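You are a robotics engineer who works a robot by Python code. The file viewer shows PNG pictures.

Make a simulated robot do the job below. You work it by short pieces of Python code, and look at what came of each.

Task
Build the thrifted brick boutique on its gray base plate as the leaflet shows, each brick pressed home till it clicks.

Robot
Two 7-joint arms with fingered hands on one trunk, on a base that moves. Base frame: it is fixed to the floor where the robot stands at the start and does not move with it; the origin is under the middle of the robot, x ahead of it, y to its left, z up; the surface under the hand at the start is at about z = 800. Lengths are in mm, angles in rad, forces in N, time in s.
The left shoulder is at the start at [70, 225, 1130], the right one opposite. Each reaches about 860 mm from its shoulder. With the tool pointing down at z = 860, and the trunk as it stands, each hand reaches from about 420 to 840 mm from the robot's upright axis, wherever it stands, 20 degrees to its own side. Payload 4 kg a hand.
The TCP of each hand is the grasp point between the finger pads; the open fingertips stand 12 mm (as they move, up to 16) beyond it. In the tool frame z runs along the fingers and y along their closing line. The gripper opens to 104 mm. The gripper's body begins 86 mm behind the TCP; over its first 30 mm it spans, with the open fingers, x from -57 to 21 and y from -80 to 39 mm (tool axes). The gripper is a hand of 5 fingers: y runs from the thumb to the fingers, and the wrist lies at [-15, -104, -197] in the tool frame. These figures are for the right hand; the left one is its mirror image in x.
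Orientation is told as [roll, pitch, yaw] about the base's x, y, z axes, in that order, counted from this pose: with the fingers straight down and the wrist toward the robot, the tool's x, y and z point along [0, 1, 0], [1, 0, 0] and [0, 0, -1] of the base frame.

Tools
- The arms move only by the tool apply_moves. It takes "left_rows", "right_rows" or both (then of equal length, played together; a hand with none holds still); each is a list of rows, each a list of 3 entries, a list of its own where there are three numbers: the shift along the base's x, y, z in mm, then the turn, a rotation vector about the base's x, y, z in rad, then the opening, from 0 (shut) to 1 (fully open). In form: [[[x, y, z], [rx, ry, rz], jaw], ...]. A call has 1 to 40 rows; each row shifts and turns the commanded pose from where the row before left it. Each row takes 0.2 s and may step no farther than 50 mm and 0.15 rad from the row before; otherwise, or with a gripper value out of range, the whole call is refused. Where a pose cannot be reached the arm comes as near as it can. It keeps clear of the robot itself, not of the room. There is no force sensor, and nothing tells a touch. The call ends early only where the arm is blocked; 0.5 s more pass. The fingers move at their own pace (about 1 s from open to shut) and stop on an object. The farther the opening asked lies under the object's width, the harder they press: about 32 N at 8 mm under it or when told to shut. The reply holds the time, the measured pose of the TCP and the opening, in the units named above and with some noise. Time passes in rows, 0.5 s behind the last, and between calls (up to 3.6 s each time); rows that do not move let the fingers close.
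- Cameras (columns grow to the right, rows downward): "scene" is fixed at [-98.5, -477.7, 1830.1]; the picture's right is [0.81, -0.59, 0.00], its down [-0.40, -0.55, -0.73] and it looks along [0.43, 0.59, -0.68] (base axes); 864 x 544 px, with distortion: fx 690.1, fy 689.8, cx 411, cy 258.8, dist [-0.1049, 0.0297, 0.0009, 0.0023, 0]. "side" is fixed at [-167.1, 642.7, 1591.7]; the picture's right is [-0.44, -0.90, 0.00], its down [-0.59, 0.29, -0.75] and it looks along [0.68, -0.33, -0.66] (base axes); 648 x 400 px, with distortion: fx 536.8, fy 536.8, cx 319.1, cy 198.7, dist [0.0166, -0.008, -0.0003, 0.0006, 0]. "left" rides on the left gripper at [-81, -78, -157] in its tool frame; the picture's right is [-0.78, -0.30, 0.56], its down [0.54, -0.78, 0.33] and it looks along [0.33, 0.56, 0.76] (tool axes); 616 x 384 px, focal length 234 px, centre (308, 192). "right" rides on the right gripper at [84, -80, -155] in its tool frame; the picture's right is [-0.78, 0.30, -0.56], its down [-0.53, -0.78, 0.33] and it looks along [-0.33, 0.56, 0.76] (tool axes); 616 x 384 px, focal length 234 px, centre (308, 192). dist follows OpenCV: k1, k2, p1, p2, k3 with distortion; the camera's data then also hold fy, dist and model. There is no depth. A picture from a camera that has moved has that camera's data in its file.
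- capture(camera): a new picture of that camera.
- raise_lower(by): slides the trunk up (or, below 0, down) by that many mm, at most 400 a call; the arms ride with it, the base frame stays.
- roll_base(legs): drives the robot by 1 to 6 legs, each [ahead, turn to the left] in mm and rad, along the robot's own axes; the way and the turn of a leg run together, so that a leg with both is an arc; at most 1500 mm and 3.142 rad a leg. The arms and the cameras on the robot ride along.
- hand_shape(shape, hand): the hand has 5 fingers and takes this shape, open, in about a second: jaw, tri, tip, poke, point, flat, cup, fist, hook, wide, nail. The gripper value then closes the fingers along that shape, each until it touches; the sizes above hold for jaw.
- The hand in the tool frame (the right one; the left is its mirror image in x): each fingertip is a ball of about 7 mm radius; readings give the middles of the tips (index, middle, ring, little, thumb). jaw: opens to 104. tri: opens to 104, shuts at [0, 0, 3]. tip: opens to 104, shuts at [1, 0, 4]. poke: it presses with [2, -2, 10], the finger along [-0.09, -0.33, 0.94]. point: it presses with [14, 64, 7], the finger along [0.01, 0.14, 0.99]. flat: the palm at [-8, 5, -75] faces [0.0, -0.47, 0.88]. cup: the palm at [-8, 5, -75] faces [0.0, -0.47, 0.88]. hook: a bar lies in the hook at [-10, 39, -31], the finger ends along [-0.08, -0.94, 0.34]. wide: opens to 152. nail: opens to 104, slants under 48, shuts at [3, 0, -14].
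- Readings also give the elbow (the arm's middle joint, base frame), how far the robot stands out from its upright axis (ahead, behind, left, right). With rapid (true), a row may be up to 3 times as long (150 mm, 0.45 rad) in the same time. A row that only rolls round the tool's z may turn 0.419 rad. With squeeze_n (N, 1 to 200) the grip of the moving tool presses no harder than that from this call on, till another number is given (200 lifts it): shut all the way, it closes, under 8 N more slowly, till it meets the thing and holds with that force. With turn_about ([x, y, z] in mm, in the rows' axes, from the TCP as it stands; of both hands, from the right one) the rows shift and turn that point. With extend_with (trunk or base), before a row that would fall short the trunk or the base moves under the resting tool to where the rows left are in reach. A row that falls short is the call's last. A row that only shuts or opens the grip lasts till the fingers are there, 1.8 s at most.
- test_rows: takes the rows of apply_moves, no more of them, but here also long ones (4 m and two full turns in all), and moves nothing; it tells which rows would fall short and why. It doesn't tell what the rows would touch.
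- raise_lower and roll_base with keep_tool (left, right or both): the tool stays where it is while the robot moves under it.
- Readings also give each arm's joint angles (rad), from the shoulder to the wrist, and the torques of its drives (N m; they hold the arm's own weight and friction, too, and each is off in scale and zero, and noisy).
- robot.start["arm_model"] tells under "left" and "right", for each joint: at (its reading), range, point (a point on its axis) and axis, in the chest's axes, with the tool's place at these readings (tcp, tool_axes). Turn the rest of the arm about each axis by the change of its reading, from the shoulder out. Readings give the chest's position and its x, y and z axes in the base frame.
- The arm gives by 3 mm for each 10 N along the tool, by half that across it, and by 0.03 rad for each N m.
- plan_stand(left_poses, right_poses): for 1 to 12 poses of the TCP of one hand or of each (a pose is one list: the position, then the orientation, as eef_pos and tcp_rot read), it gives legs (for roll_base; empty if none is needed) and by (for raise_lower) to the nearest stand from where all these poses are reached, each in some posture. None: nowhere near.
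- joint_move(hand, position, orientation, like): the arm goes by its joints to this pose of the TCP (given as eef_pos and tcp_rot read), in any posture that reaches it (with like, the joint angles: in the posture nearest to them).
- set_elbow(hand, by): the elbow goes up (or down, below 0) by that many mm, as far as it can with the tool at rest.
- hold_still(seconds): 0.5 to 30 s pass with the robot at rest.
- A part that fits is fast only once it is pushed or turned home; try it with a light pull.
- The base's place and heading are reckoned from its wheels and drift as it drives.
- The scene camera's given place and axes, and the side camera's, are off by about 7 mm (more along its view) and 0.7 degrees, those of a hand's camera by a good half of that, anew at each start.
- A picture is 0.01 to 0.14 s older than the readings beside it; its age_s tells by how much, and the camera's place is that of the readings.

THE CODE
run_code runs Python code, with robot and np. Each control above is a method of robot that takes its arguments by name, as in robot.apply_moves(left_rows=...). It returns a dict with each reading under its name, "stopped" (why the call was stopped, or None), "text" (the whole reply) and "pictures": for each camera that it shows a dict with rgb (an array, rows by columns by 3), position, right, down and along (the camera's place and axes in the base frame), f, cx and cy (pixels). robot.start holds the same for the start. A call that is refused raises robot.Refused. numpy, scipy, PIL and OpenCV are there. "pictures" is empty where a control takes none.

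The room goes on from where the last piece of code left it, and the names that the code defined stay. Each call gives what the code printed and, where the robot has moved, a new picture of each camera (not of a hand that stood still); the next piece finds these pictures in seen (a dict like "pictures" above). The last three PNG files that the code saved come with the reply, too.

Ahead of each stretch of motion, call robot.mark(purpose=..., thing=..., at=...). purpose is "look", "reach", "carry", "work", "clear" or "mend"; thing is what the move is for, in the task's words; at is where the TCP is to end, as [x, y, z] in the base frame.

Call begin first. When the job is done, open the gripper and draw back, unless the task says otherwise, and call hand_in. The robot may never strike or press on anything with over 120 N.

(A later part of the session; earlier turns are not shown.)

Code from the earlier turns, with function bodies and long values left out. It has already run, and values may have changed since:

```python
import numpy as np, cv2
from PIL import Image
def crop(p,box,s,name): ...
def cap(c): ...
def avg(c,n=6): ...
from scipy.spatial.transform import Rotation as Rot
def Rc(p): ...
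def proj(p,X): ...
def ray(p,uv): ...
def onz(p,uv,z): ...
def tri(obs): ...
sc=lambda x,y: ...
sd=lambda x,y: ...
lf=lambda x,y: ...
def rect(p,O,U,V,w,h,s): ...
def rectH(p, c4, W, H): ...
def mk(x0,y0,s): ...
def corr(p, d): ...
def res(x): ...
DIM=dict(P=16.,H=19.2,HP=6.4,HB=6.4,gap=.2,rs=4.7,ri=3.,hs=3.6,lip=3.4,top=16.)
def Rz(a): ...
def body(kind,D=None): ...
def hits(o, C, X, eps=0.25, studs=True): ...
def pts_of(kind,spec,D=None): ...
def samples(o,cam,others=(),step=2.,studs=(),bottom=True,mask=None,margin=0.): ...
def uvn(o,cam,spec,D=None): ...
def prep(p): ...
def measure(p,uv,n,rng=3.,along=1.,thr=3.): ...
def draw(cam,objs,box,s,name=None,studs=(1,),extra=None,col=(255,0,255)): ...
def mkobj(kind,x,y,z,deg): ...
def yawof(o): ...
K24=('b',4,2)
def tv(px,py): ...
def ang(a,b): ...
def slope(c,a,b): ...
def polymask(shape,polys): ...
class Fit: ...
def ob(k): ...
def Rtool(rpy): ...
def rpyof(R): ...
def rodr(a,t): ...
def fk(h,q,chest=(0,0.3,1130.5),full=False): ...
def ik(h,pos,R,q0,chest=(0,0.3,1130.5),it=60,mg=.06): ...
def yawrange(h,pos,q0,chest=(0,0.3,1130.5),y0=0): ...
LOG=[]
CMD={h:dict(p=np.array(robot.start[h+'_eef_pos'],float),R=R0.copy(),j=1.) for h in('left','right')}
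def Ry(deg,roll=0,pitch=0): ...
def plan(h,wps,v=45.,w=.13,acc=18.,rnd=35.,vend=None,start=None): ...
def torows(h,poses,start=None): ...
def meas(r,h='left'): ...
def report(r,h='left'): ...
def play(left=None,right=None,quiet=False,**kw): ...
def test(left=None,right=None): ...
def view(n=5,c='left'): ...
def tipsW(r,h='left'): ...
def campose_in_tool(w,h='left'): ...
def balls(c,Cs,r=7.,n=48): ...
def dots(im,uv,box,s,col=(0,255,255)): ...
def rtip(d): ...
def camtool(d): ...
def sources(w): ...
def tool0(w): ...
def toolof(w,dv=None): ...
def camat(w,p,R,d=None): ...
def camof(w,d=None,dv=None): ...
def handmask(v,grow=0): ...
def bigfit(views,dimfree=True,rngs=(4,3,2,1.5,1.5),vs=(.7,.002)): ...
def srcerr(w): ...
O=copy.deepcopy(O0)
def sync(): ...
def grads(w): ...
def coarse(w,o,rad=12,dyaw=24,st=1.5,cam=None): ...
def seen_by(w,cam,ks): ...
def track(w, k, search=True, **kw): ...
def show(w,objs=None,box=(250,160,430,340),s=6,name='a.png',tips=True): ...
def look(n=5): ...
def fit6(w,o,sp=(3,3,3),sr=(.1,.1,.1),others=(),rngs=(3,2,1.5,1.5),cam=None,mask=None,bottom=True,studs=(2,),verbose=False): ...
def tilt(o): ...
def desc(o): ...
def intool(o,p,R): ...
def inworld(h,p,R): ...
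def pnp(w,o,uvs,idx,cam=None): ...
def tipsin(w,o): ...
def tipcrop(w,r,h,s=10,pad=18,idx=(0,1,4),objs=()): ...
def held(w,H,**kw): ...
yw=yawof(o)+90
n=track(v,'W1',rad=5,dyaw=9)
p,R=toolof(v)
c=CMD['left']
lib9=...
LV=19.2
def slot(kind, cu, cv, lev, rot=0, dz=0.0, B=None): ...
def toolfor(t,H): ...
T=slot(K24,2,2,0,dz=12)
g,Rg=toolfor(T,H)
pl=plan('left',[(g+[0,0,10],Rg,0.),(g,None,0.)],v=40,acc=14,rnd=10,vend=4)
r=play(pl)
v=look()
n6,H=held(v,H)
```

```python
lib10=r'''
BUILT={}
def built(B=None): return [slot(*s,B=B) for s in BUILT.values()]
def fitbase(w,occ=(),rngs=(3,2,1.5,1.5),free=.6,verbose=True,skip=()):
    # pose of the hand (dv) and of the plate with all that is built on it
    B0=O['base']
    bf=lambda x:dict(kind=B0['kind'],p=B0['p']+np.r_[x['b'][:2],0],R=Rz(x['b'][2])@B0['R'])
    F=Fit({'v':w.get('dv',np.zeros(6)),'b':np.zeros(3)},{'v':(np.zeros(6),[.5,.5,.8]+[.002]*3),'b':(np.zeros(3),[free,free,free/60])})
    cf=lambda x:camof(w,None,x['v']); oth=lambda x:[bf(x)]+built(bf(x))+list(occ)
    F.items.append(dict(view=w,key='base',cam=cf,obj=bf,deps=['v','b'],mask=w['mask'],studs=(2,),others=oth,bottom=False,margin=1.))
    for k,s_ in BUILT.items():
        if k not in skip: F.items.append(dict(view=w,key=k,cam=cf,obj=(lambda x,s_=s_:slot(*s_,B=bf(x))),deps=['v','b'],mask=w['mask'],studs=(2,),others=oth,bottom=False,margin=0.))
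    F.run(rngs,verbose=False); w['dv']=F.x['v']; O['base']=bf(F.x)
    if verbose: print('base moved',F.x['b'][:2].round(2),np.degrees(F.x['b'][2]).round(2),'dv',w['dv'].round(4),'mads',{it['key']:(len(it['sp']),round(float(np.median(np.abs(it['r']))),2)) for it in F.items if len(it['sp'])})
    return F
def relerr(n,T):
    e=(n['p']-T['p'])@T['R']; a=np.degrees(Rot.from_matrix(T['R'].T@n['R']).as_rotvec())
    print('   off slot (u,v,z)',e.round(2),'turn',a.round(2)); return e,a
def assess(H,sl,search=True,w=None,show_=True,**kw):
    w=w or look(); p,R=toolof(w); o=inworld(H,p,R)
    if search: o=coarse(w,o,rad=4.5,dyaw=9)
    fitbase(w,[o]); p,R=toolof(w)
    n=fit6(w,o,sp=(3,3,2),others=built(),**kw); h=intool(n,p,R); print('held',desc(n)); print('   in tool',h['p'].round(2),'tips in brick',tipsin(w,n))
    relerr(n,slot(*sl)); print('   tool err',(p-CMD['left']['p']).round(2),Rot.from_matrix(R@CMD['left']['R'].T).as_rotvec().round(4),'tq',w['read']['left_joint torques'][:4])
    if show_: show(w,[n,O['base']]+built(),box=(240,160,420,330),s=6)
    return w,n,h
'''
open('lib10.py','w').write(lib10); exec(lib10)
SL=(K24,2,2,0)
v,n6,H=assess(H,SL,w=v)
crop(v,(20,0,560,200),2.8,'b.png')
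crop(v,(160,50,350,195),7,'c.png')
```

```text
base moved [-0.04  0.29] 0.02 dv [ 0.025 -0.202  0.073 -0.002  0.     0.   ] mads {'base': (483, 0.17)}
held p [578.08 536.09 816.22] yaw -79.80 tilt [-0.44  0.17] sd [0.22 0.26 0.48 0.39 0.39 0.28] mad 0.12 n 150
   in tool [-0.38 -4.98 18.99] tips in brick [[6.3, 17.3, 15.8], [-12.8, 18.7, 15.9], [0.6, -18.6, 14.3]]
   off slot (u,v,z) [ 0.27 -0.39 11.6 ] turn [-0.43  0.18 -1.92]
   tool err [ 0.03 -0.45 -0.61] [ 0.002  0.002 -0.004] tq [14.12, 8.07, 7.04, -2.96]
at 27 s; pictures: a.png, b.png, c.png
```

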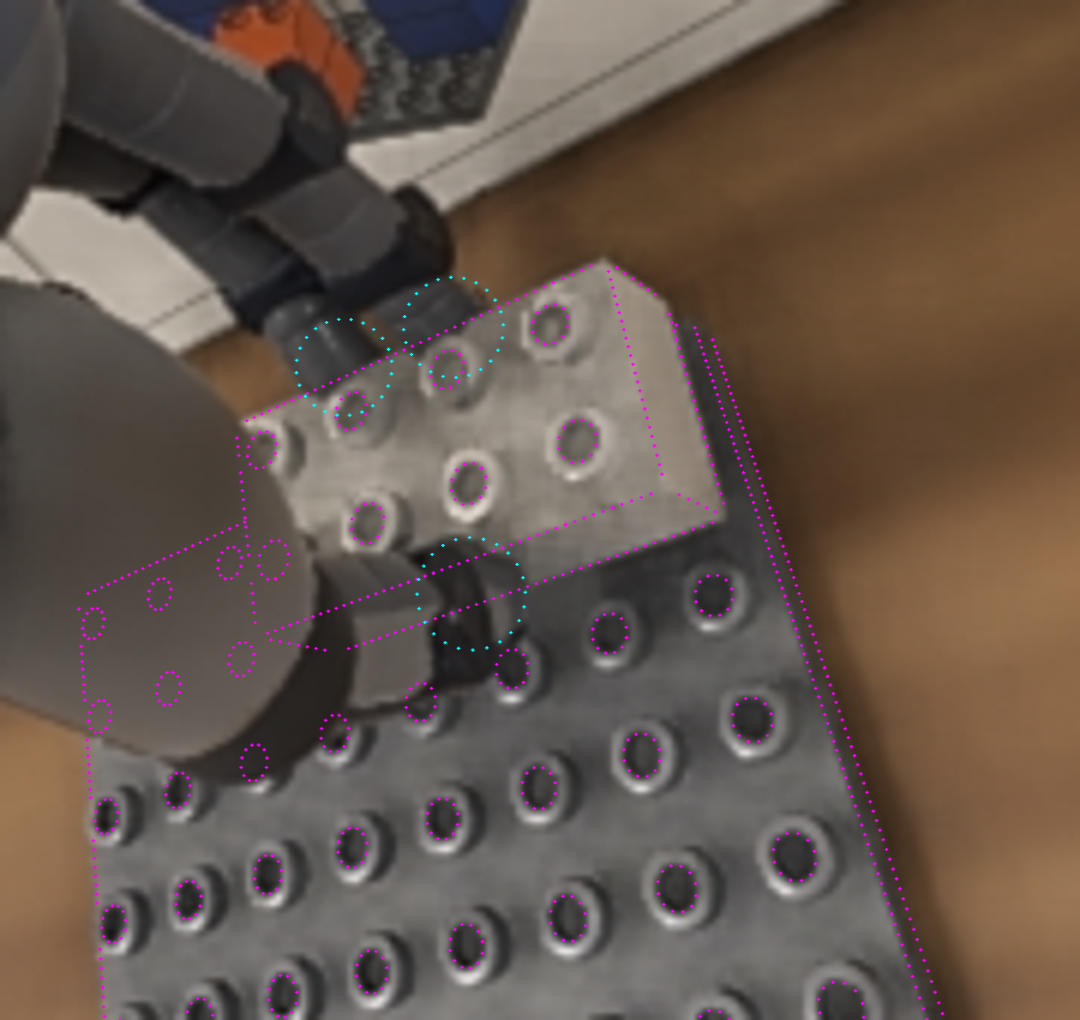

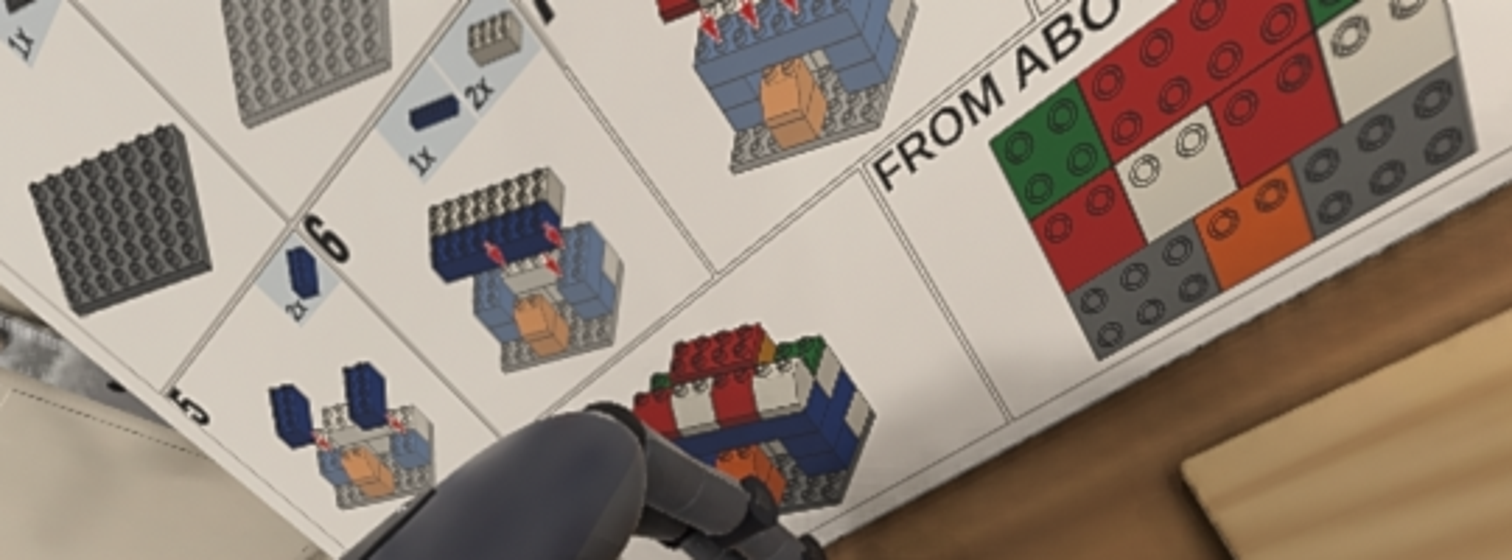

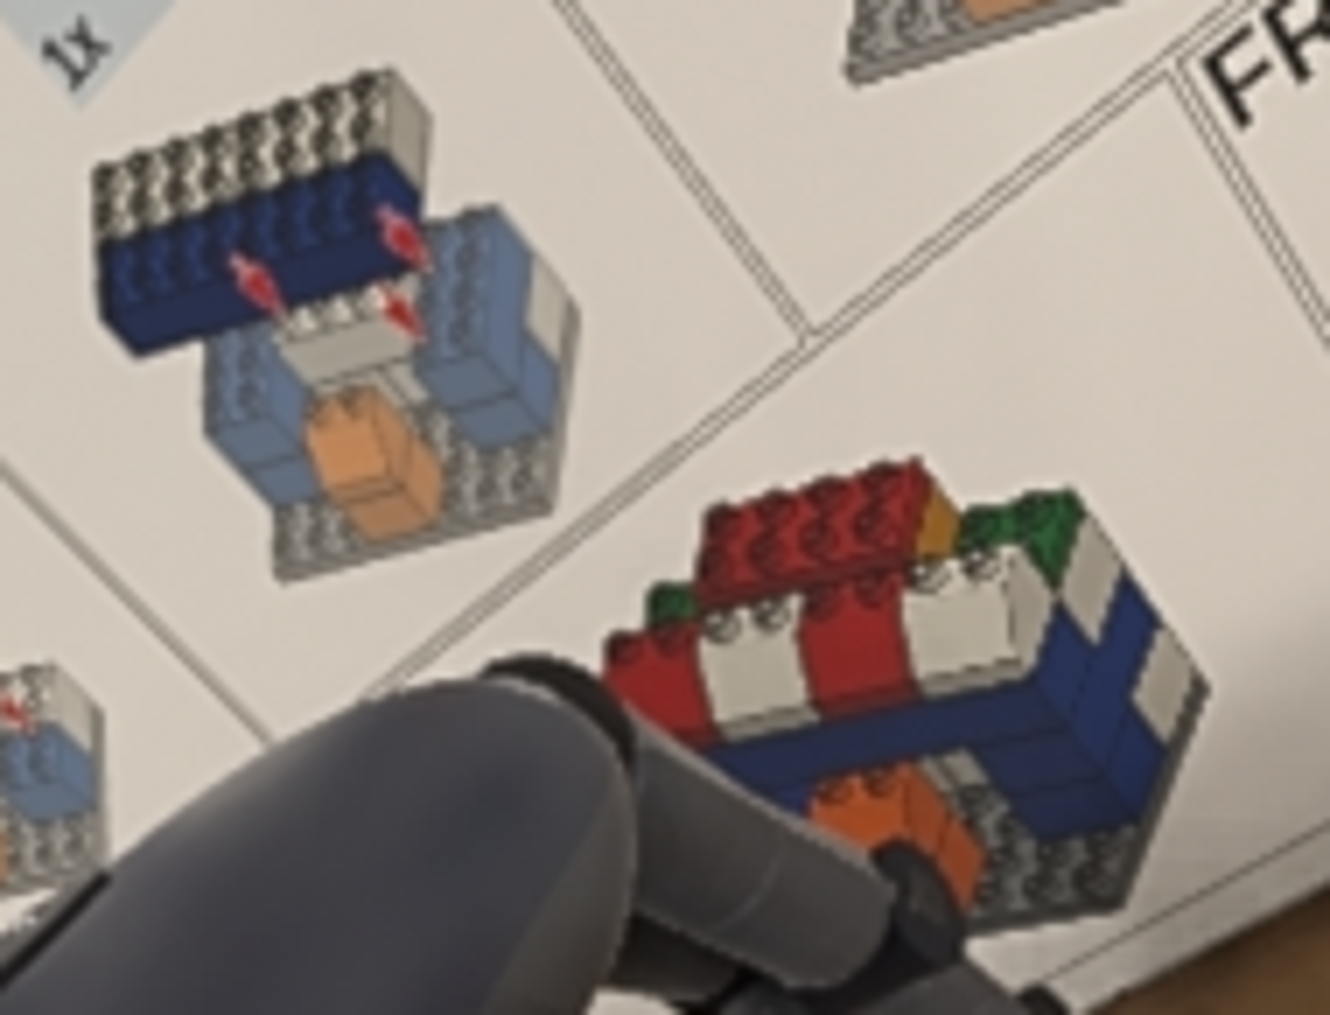

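```python
def aim(w,H,sl,dz,du=0.,dv=0.,keep=.7):
    # commanded pose that brings the held brick to the slot, allowing for the arm's present offset
    T=slot(*sl); T['p']=T['p']+T['R']@[du,dv,dz]; g,Rg=toolfor(T,H); p,R=toolof(w); c=w['cmd']
    e=(p-c['p'])*keep; er=Rot.from_matrix(R@c['R'].T).as_rotvec()*keep
    return g-e,Rot.from_rotvec(-er).as_matrix()@Rg
g,Rg=aim(v,H,SL,2.5)
r=play(plan('left',[(g+[0,0,5],Rg,0.),(g,None,0.)],v=5,acc=4,rnd=2,vend=2))
v,n6,H2=assess(H,SL)
```

```text
t 27.8 stop None | pos [583.2 538.2 828.2] err [ 0.95 -0.47  1.5 ] fk err [ 1.35 -2.3   2.33] rot err [-0.003 -0.001 -0.002] w 16.4 chest [0.0, -0.8, 1130.6]
   q [-1.014, 2.077, 0.347, 1.442, 1.246, -0.387, 1.068] tips [[-9.3, 11.7, 3.8], [9.3, 16.0, 3.8], [25.2, -4.9, -64.1], [36.6, -6.3, -69.9], [1.9, -22.9, 4.0]]
base moved [ 0.5  -0.03] 0.04 dv [-0.35   0.018  0.234 -0.001  0.     0.   ] mads {'base': (458, 0.16)}
held p [579.4  535.46 810.73] yaw -77.40 tilt [-0.37 -0.15] sd [0.22 0.26 0.49 0.37 0.38 0.26] mad 0.11 n 152
   in tool [-0.4  -5.18 18.11] tips in brick [[6.3, 17.4, 15.0], [-12.7, 18.9, 15.1], [0.4, -18.4, 13.3]]
   off slot (u,v,z) [1.05 0.26 6.1 ] turn [-0.37 -0.16  0.44]
   tool err [ 1.21 -1.1   2.3 ] [-0.004  0.    -0.003] tq [11.44, 7.64, 6.46, -2.12]
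at 28 s; pictures: scene, left, side, a.png
```

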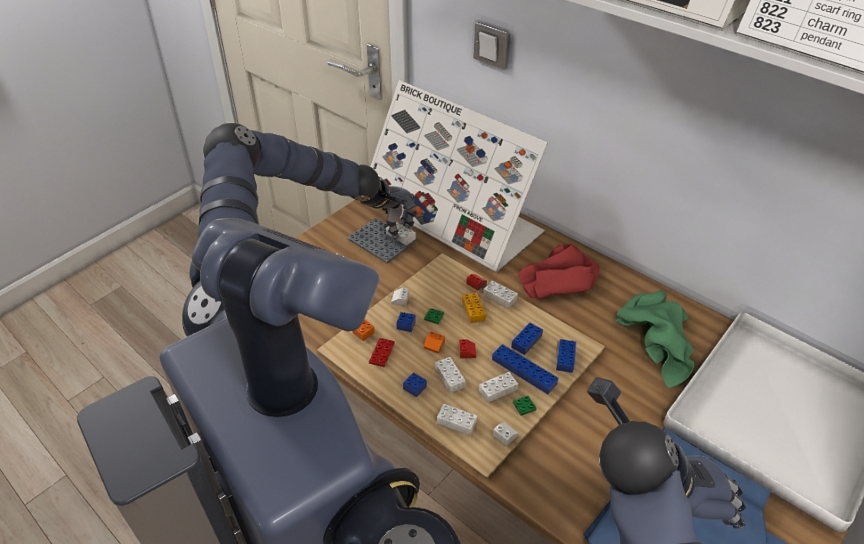

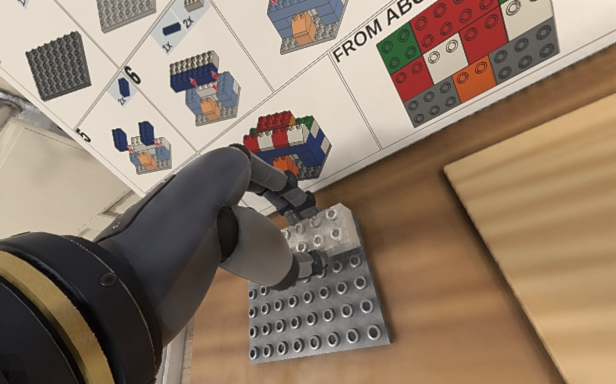

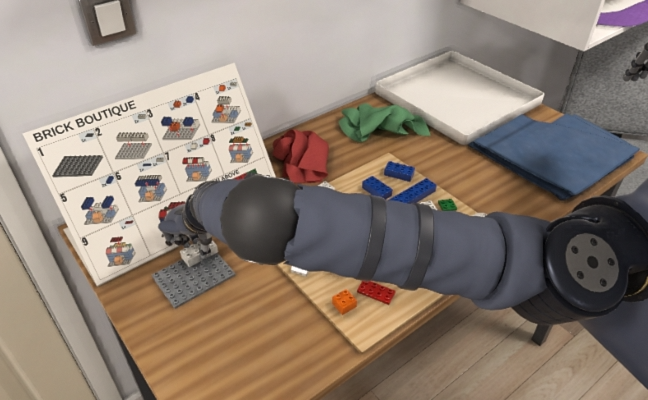

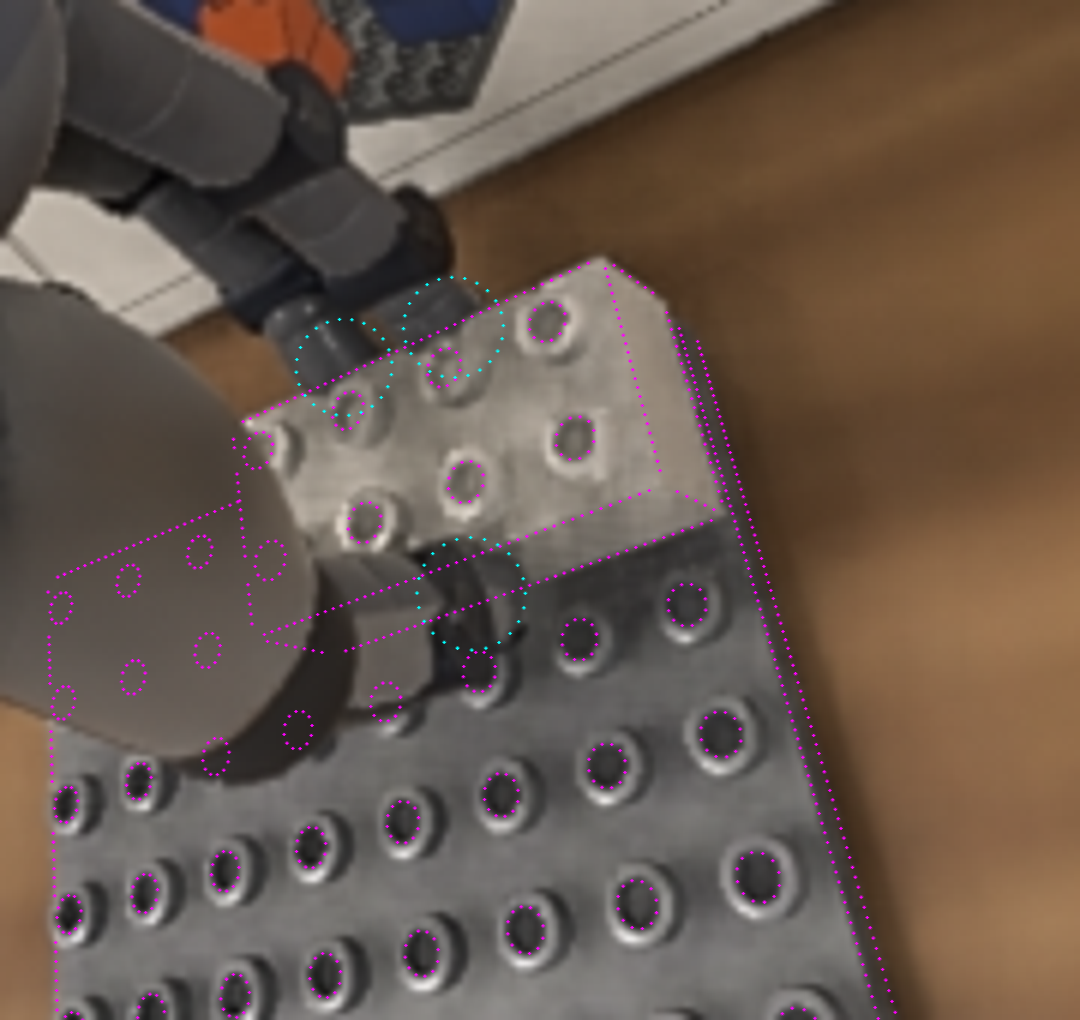

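```python
robot.mark(purpose='work',thing='white 2x4 brick',at=[582,538,822])
c=CMD['left']; U=O['base']['R'][:,0]; Vv=O['base']['R'][:,1]
q1=c['p']-1.2*U-0.5*Vv; q2=q1+np.array([-.3,.2,-1])*6
r=play([(q1,c['R'],0.),((q1+q2)/2,c['R'],0.),(q2,c['R'],0.)])
v,n6,H2=assess(H2,SL)
```

```text
t 28.6 stop None | pos [582.7 539.3 826.1] err [ 2.99 -1.64  5.4 ] fk err [ 2.12 -2.32  6.2 ] rot err [-0.001 -0.006 -0.005] w 16.7 chest [-0.7, -1.0, 1131.1]
   q [-1.021, 2.07, 0.349, 1.44, 1.227, -0.379, 1.08] tips [[-9.3, 11.7, 3.8], [9.3, 16.0, 3.8], [25.2, -4.9, -64.1], [36.6, -6.3, -69.9], [2.1, -22.1, 4.2]]
base moved [0.27 0.32] 0.08 dv [-0.189 -0.225  0.549 -0.001  0.     0.   ] mads {'base': (465, 0.16)}
held p [579.11 536.3  809.48] yaw -77.68 tilt [ 0.11 -0.33] sd [0.22 0.26 0.5  0.37 0.39 0.27] mad 0.13 n 147
   in tool [-0.59 -4.72 17.21] tips in brick [[6.2, 17.0, 14.1], [-12.8, 18.4, 14.2], [0.0, -18.1, 12.3]]
   off slot (u,v,z) [ 0.47 -0.23  4.86] turn [ 0.11 -0.33  0.08]
   tool err [ 2.9  -2.53  6.16] [-0.003 -0.005 -0.005] tq [8.02, 5.18, 3.27, -1.59]
at 29 s; pictures: scene, side, a.png
```

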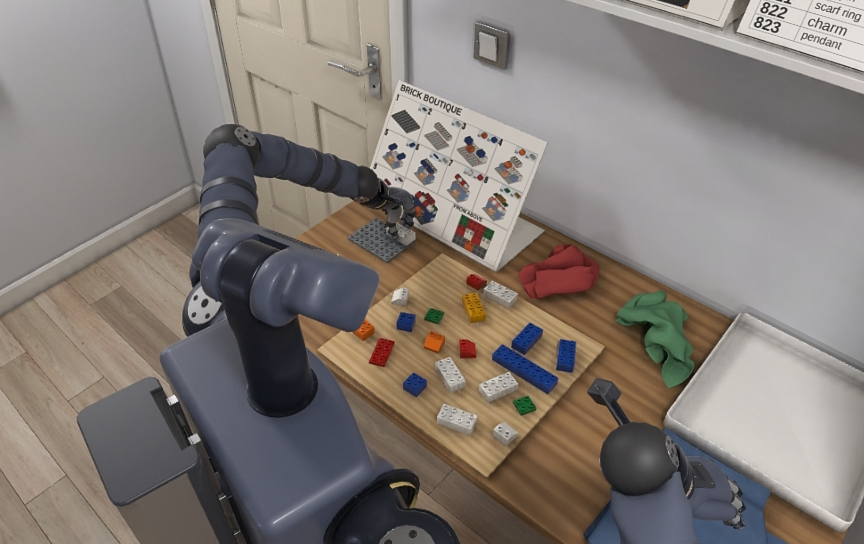

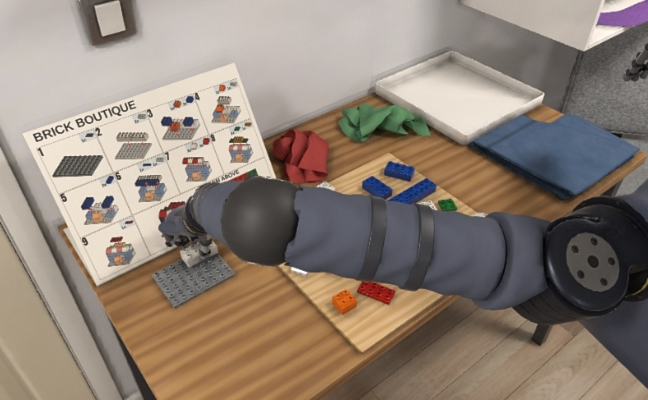

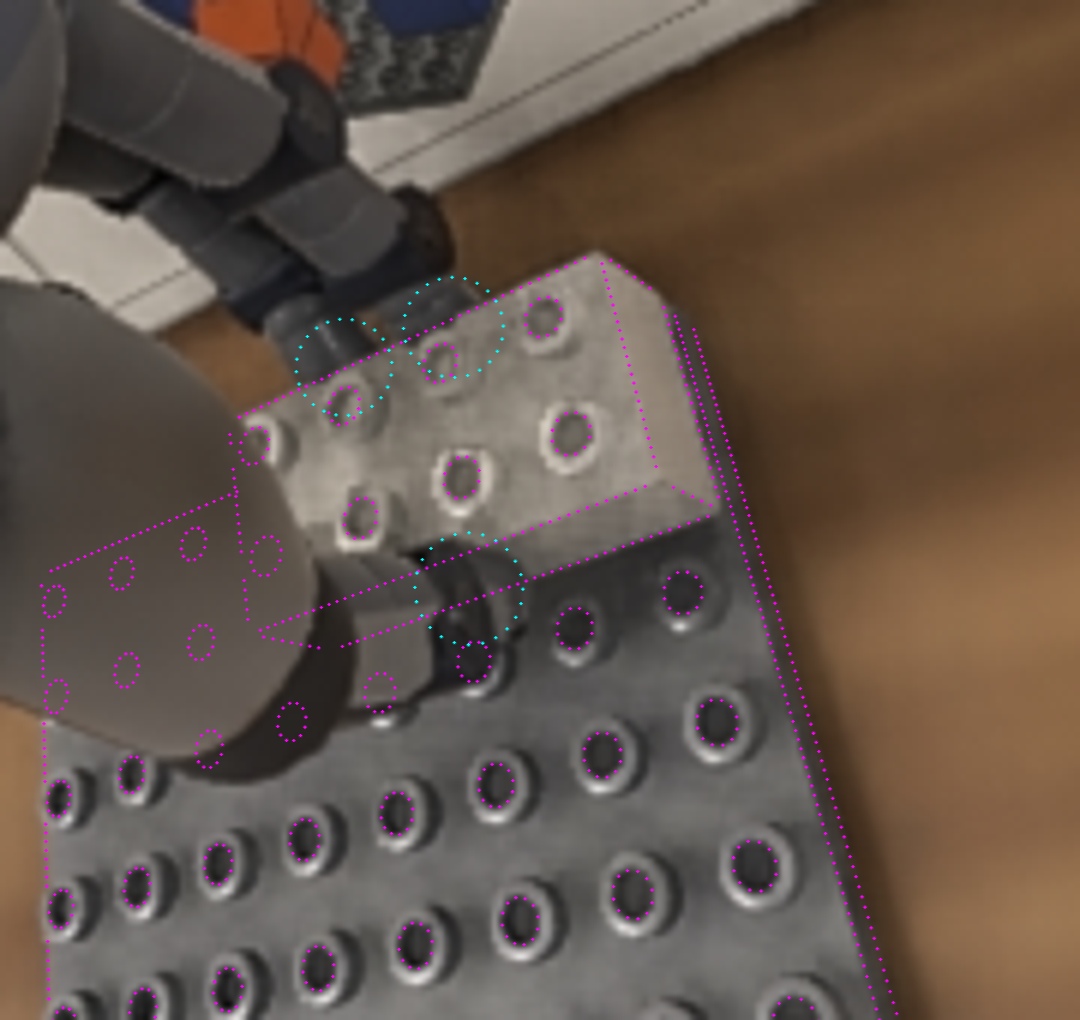

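```python
c=CMD['left']; q2=c['p']+np.array([-.33,.3,-1])*6
r=play([((c['p']+q2)/2,c['R'],0.),(q2,c['R'],0.)])
v,n6,H2=assess(H2,SL)
```

```text
t 29.2 stop None | pos [581.8 539.5 822.9] err [ 4.07 -3.24  8.2 ] fk err [ 2.77 -4.95  7.03] rot err [-0.002 -0.009 -0.007] w 16.9 chest [-1.7, -1.5, 1129.6]
   q [-1.033, 2.068, 0.353, 1.438, 1.213, -0.368, 1.091] tips [[-8.0, 13.1, 4.9], [9.2, 16.8, 3.8], [25.2, -4.9, -64.1], [36.6, -6.3, -69.9], [1.6, -22.3, 3.3]]
base moved [-0.35 -0.44] -0.05 dv [ 0.246  0.307  1.068 -0.001  0.    -0.   ] mads {'base': (481, 0.18)}
held p [578.9  535.91 809.17] yaw -77.94 tilt [ 0.42 -0.55] sd [0.21 0.26 0.47 0.38 0.38 0.27] mad 0.16 n 149
   in tool [-1.24 -4.04 14.59] tips in brick [[4.1, 17.6, 10.3], [-13.4, 18.6, 11.6], [0.1, -18.9, 10.6]]
   off slot (u,v,z) [ 0.43 -0.05  4.55] turn [ 0.42 -0.55 -0.12]
   tool err [ 3.87 -4.33  9.2 ] [-0.004 -0.008 -0.008] tq [5.08, 4.52, 0.85, -0.98]
at 29 s; pictures: scene, side, a.png
```

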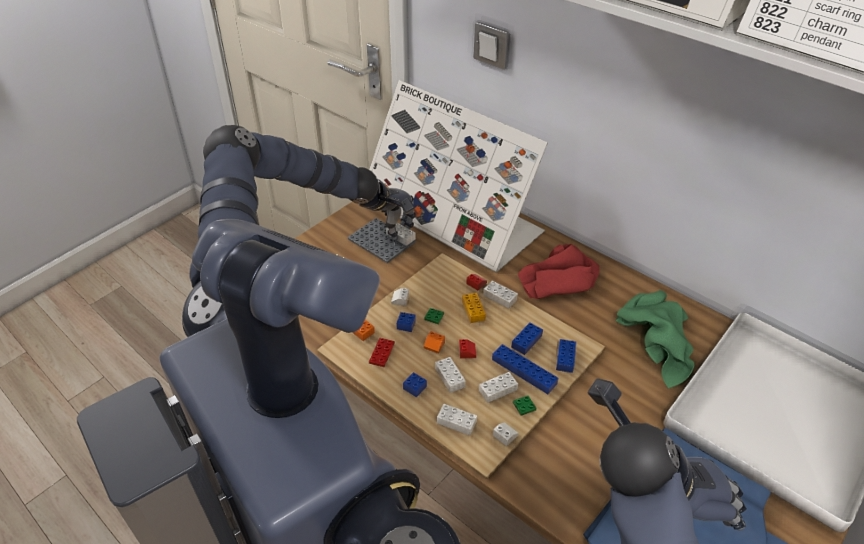

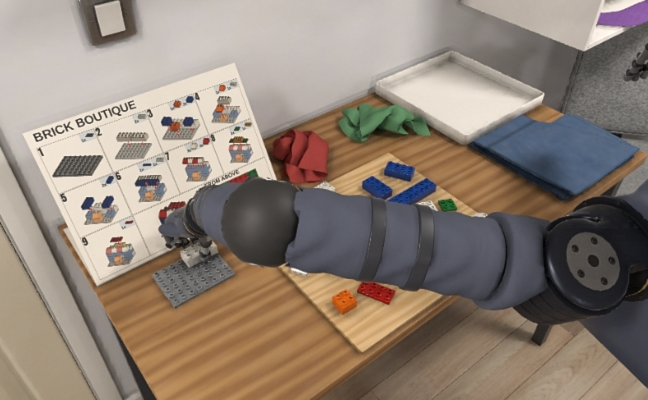

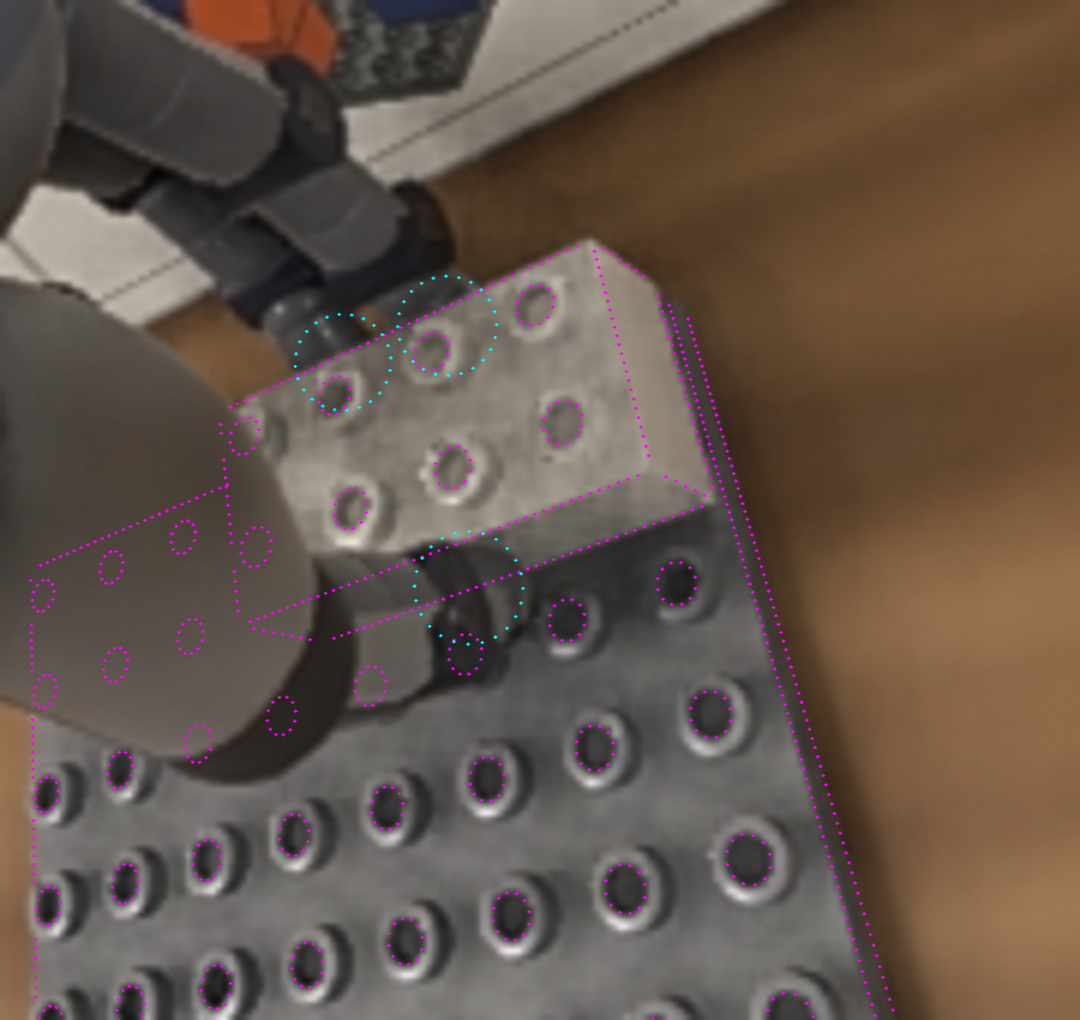

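```python
c=CMD['left']; q2=c['p']+np.array([-.38,.4,-1])*7
r=play([((c['p']+q2)/2,c['R'],0.),(q2,c['R'],0.)])
v,n6,H2=assess(H2,SL)
```

```text
t 29.9 stop None | pos [580.3 539.  822.1] err [ 5.23 -6.54 14.4 ] fk err [ 3.33 -7.64 12.19] rot err [-0.003 -0.01  -0.007] w 17.2 chest [-3.4, -3.9, 1130.0]
   q [-1.04, 2.068, 0.351, 1.429, 1.222, -0.358, 1.086] tips [[-9.9, 13.9, 5.0], [9.4, 17.5, 4.1], [25.2, -4.9, -64.1], [36.6, -6.3, -69.9], [0.6, -21.8, 2.8]]
base moved [-0.42 -0.27] 0.05 dv [ 0.291  0.185  1.709  0.     0.    -0.   ] mads {'base': (463, 0.18)}
held p [578.31 535.69 809.3 ] yaw -77.57 tilt [ 0.26 -0.16] sd [0.22 0.25 0.47 0.37 0.38 0.28] mad 0.12 n 148
   in tool [-1.62 -3.42 14.  ] tips in brick [[5.6, 18.0, 9.7], [-14.0, 18.6, 10.7], [0.5, -18.9, 10.4]]
   off slot (u,v,z) [ 0.37 -0.24  4.67] turn [ 0.26 -0.16  0.19]
   tool err [ 5.22 -7.2  15.71] [-0.005 -0.01  -0.007] tq [0.3, 2.33, -3.5, -0.51]
at 30 s; pictures: scene, side, a.png
```

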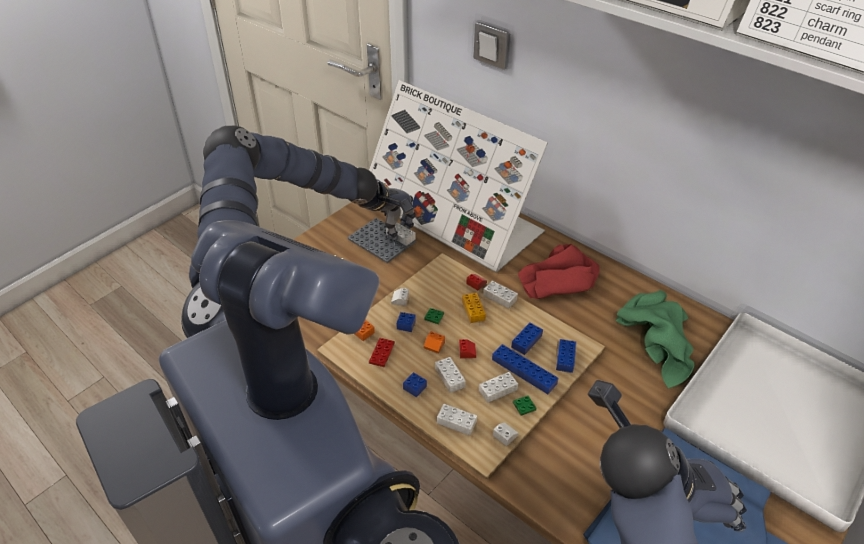

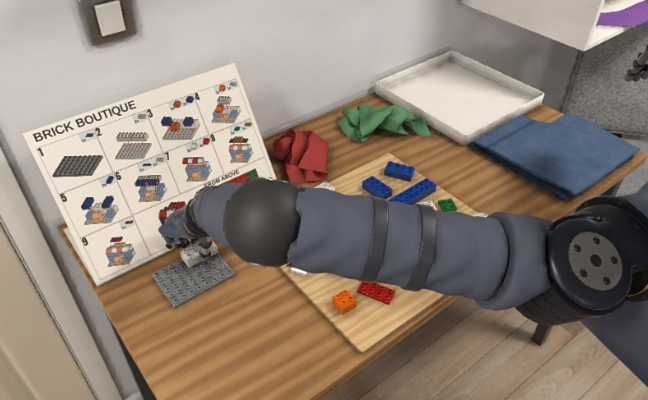

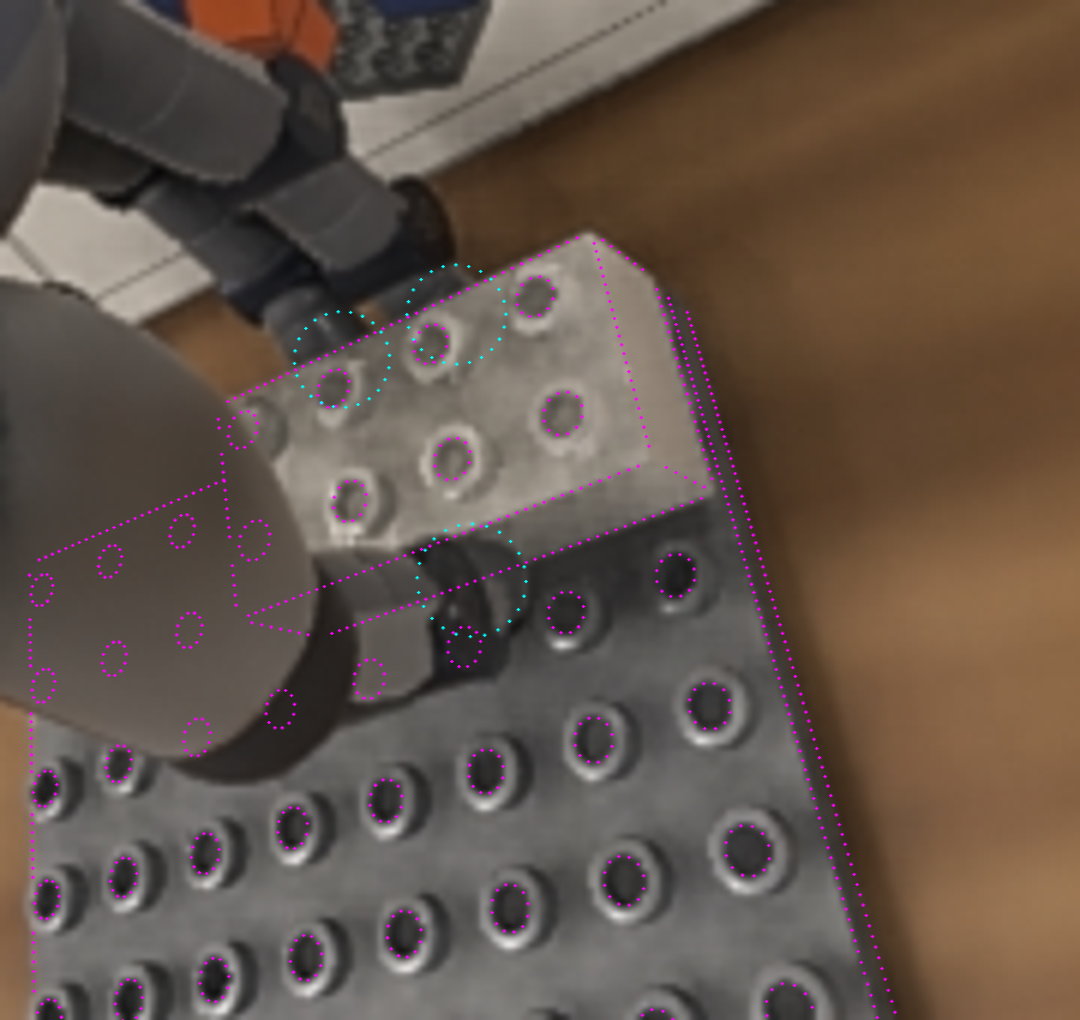

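```python
def force(r,r0):
    p,R,P,A=fk('left',r['left_joint angles'],r['chest position'],True); J=np.cross(A,p-P)/1000
    dt=np.array(r['left_joint torques'])-np.array(r0['left_joint torques']); w=np.array([1,1,1,1.5,3,3,3])
    return -np.linalg.lstsq(J*w[:,None],dt*w,rcond=None)[0]
r0=LOG[-5][1]
for c_,r_ in LOG[-5:]: print(r_['t'],force(r_,r0).round(1),r_['left_joint torques'],(meas(r_)[0]-c_['left']['p']).round(1))
print([ (r_['t'],force(r_,LOG[2][1]).round(1)) for c_,r_ in LOG[1:-5]])
s2=view(8,'side'); s1=view(8,'scene')
a=draw(camof(s2),[n6,O['base']],(165,225,235,295),10,studs=()); b=draw(camof(s1),[n6,O['base']],(365,200,435,270),10,studs=())
Image.fromarray(np.hstack([a,b])).save('a.png')
a=draw(camof(s2),[],(165,225,235,295),10,studs=()); b=draw(camof(s1),[],(365,200,435,270),10,studs=())
Image.fromarray(np.hstack([a,b])).save('b.png')
crop(v,(290,190,380,290),11,'c.png')
```

```text
26.9 [-0. -0. -0.] [14.12, 8.07, 7.04, -2.96, -0.35, 0.42, 0.24] [ 0.2 -0.6 -0.6]
27.8 [-2.1  0.4  6. ] [11.44, 7.64, 6.46, -2.12, -0.08, 0.37, 0.14] [ 0.9 -0.5  1.5]
28.6 [-1.5 -1.5 12.8] [8.02, 5.18, 3.27, -1.59, -0.14, -0.3, 0.12] [ 3.  -1.6  5.4]
29.2 [-1.1 -2.2 18.4] [5.08, 4.52, 0.85, -0.98, 0.02, -0.87, 0.0] [ 4.1 -3.2  8.2]
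29.9 [-2.6 -4.9 29.4] [0.3, 2.33, -3.5, -0.51, 0.13, -1.61, -0.29] [ 5.2 -6.5 14.4]
[(4.9, array([-0.6, -0.7, 18.2])), (6.4, array([-0., -0., -0.])), (8.0, array([ 4.8, -0.8, -4.8])), (9.3, array([ 8. , -0.3,  2.4])), (10.6, array([ 0.8, -0.4, -1.3])), (12.5, array([ 5.5, -1.7, -6.1])), (14.7, array([ 7. , -1.2,  3.2])), (16.5, array([ 3.4, -1. , -3.9])), (17.8, array([ 7.2, -1.9, -6.4])), (18.9, array([ 7.5, -1.6, -2.3])), (20.1, array([ 2.2, -0.9, -2. ])), (21.4, array([ 7.7, -2.9, -6.7])), (22.8, array([ 7.7, -2.5, -6. ])), (23.5, array([ 7.9, -1. ,  0.7])), (24.8, array([ 2.8, -1.6, -3.9]))]
at 30 s; pictures: a.png, b.png, c.png
```

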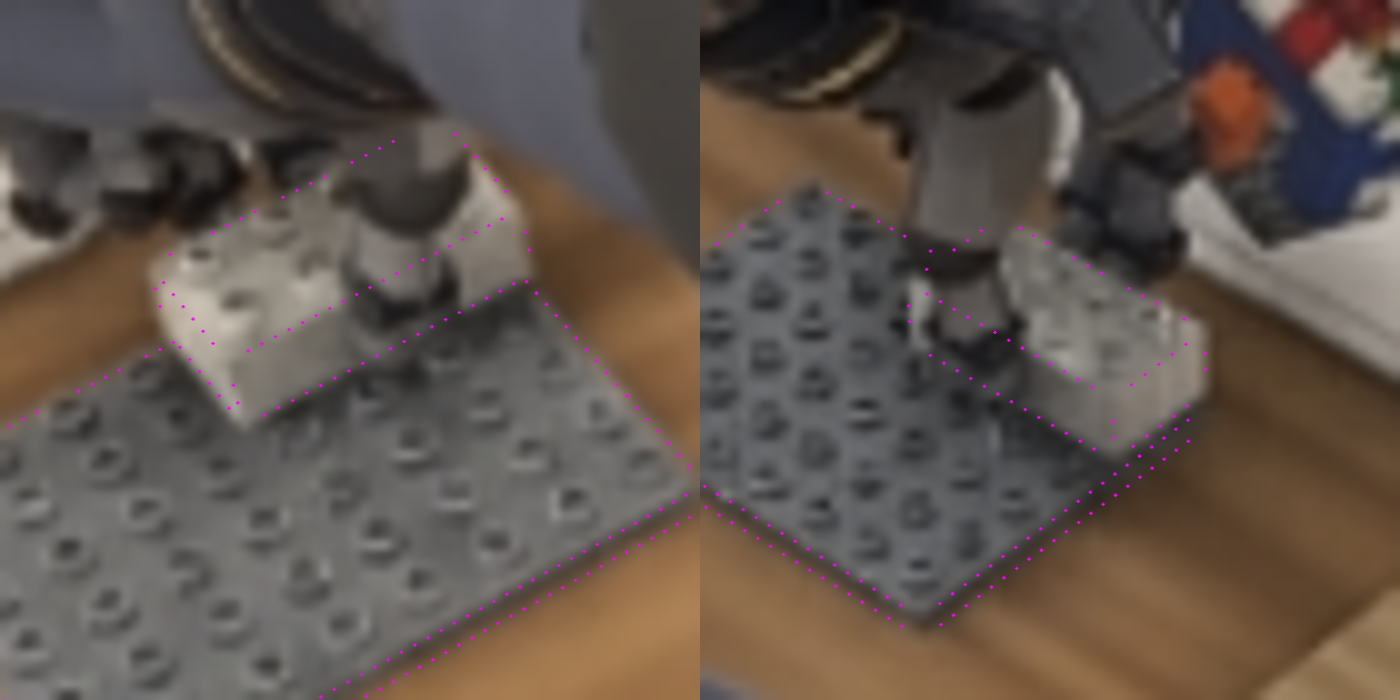

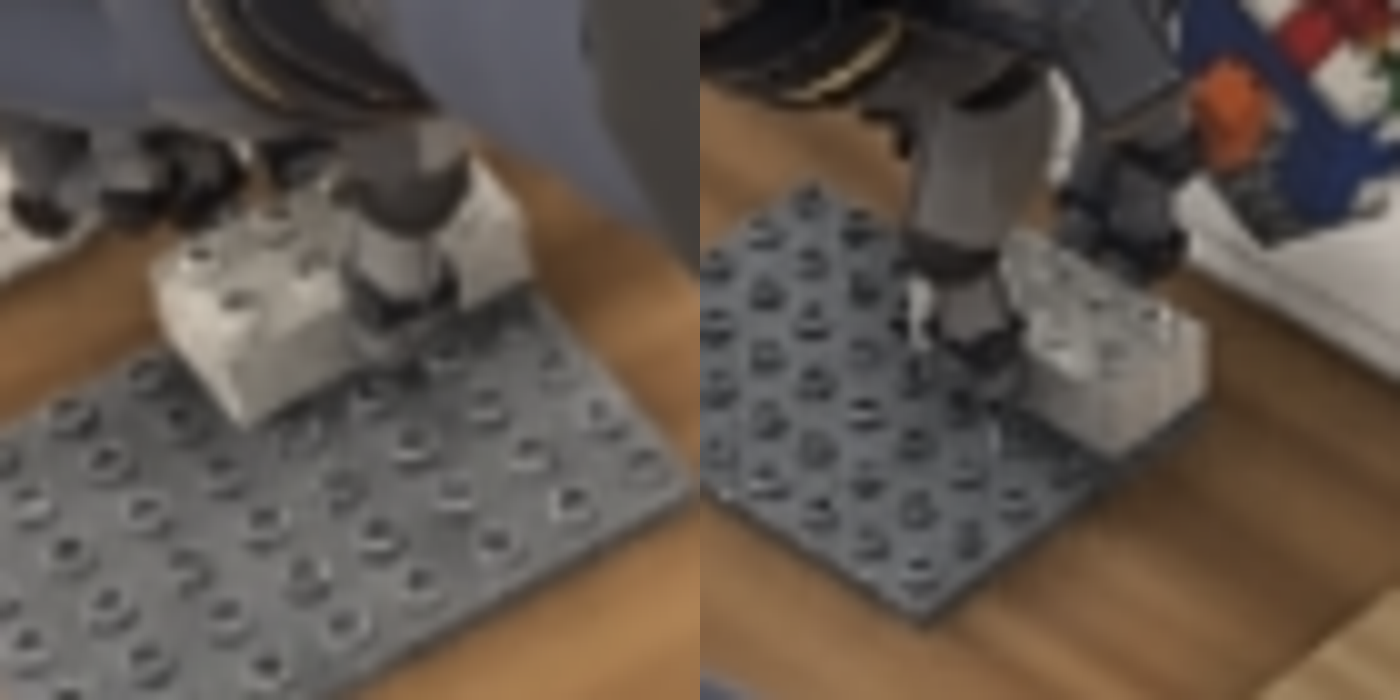

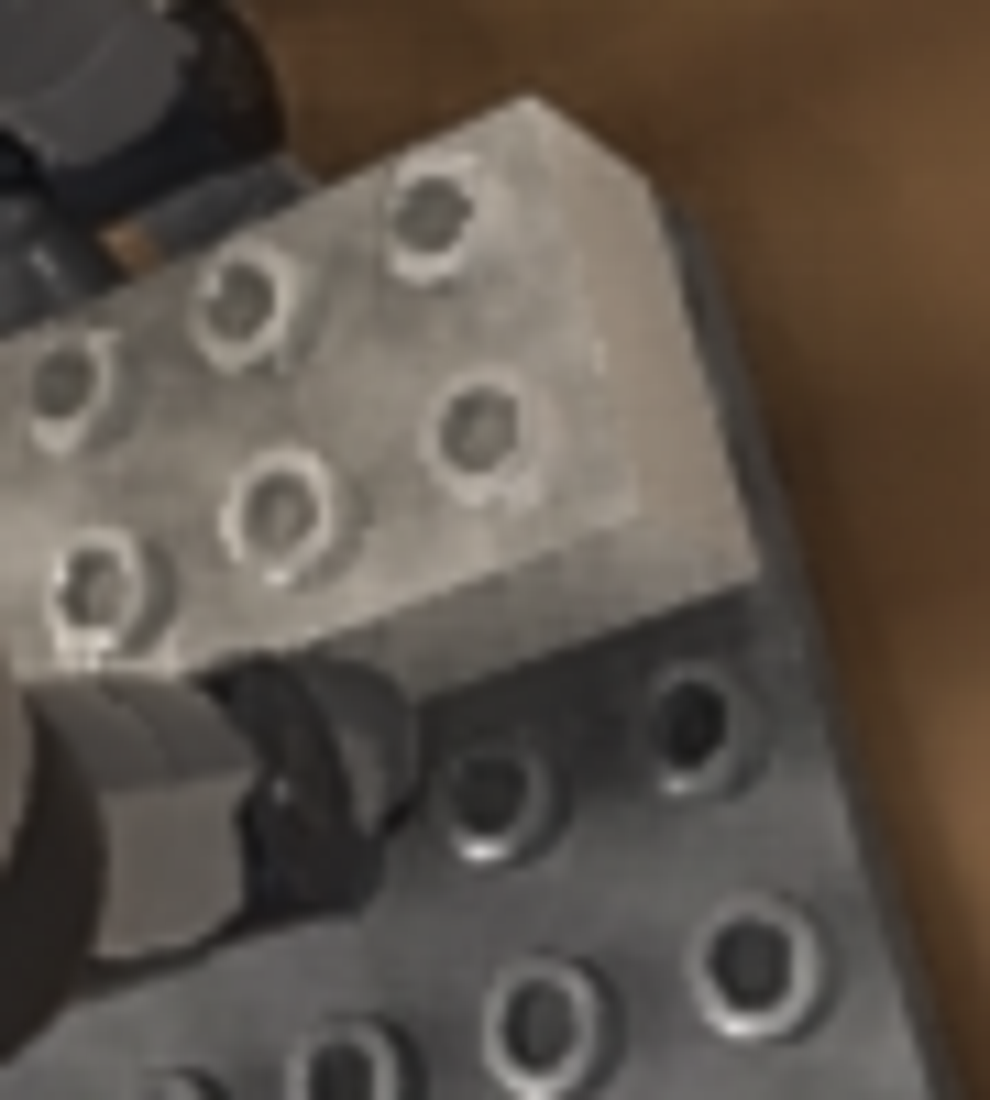

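```python
c=CMD['left']; q2=c['p']+np.array([-.2,.12,-1])*8
r=play([((c['p']+q2)/2,c['R'],0.),(q2,c['R'],0.)])
print(force(r,r0)); v,n6,H2=assess(H2,SL)
```

```text
t 30.7 stop None | pos [580.2 538.  822.1] err [ 6.73 -8.5  22.4 ] fk err [ 5.27 -8.56 18.67] rot err [-0.002 -0.014 -0.004] w 18.6 chest [-3.5, -4.0, 1132.3]
   q [-1.047, 2.084, 0.333, 1.422, 1.215, -0.339, 1.112] tips [[-10.1, 14.7, 4.8], [9.2, 18.0, 4.5], [25.2, -4.9, -64.1], [36.6, -6.3, -69.9], [2.0, -20.9, 2.7]]
[-4.192 -4.79  43.448]
base moved [0.21 0.19] 0.07 dv [-0.149 -0.135  1.623  0.     0.     0.   ] mads {'base': (453, 0.16)}
held p [578.56 535.89 809.26] yaw -77.56 tilt [ 0.24 -0.08] sd [0.22 0.26 0.48 0.36 0.38 0.27] mad 0.11 n 152
   in tool [-1.34 -2.41 13.71] tips in brick [[6.1, 17.8, 9.7], [-13.5, 18.2, 9.9], [-0.5, -19.2, 10.2]]
   off slot (u,v,z) [ 0.41 -0.23  4.64] turn [ 0.24 -0.08  0.13]
   tool err [ 6.23 -8.58 23.35] [-0.004 -0.011 -0.004] tq [-6.2, 0.43, -7.67, 2.09]
at 31 s; pictures: scene, side, a.png
```

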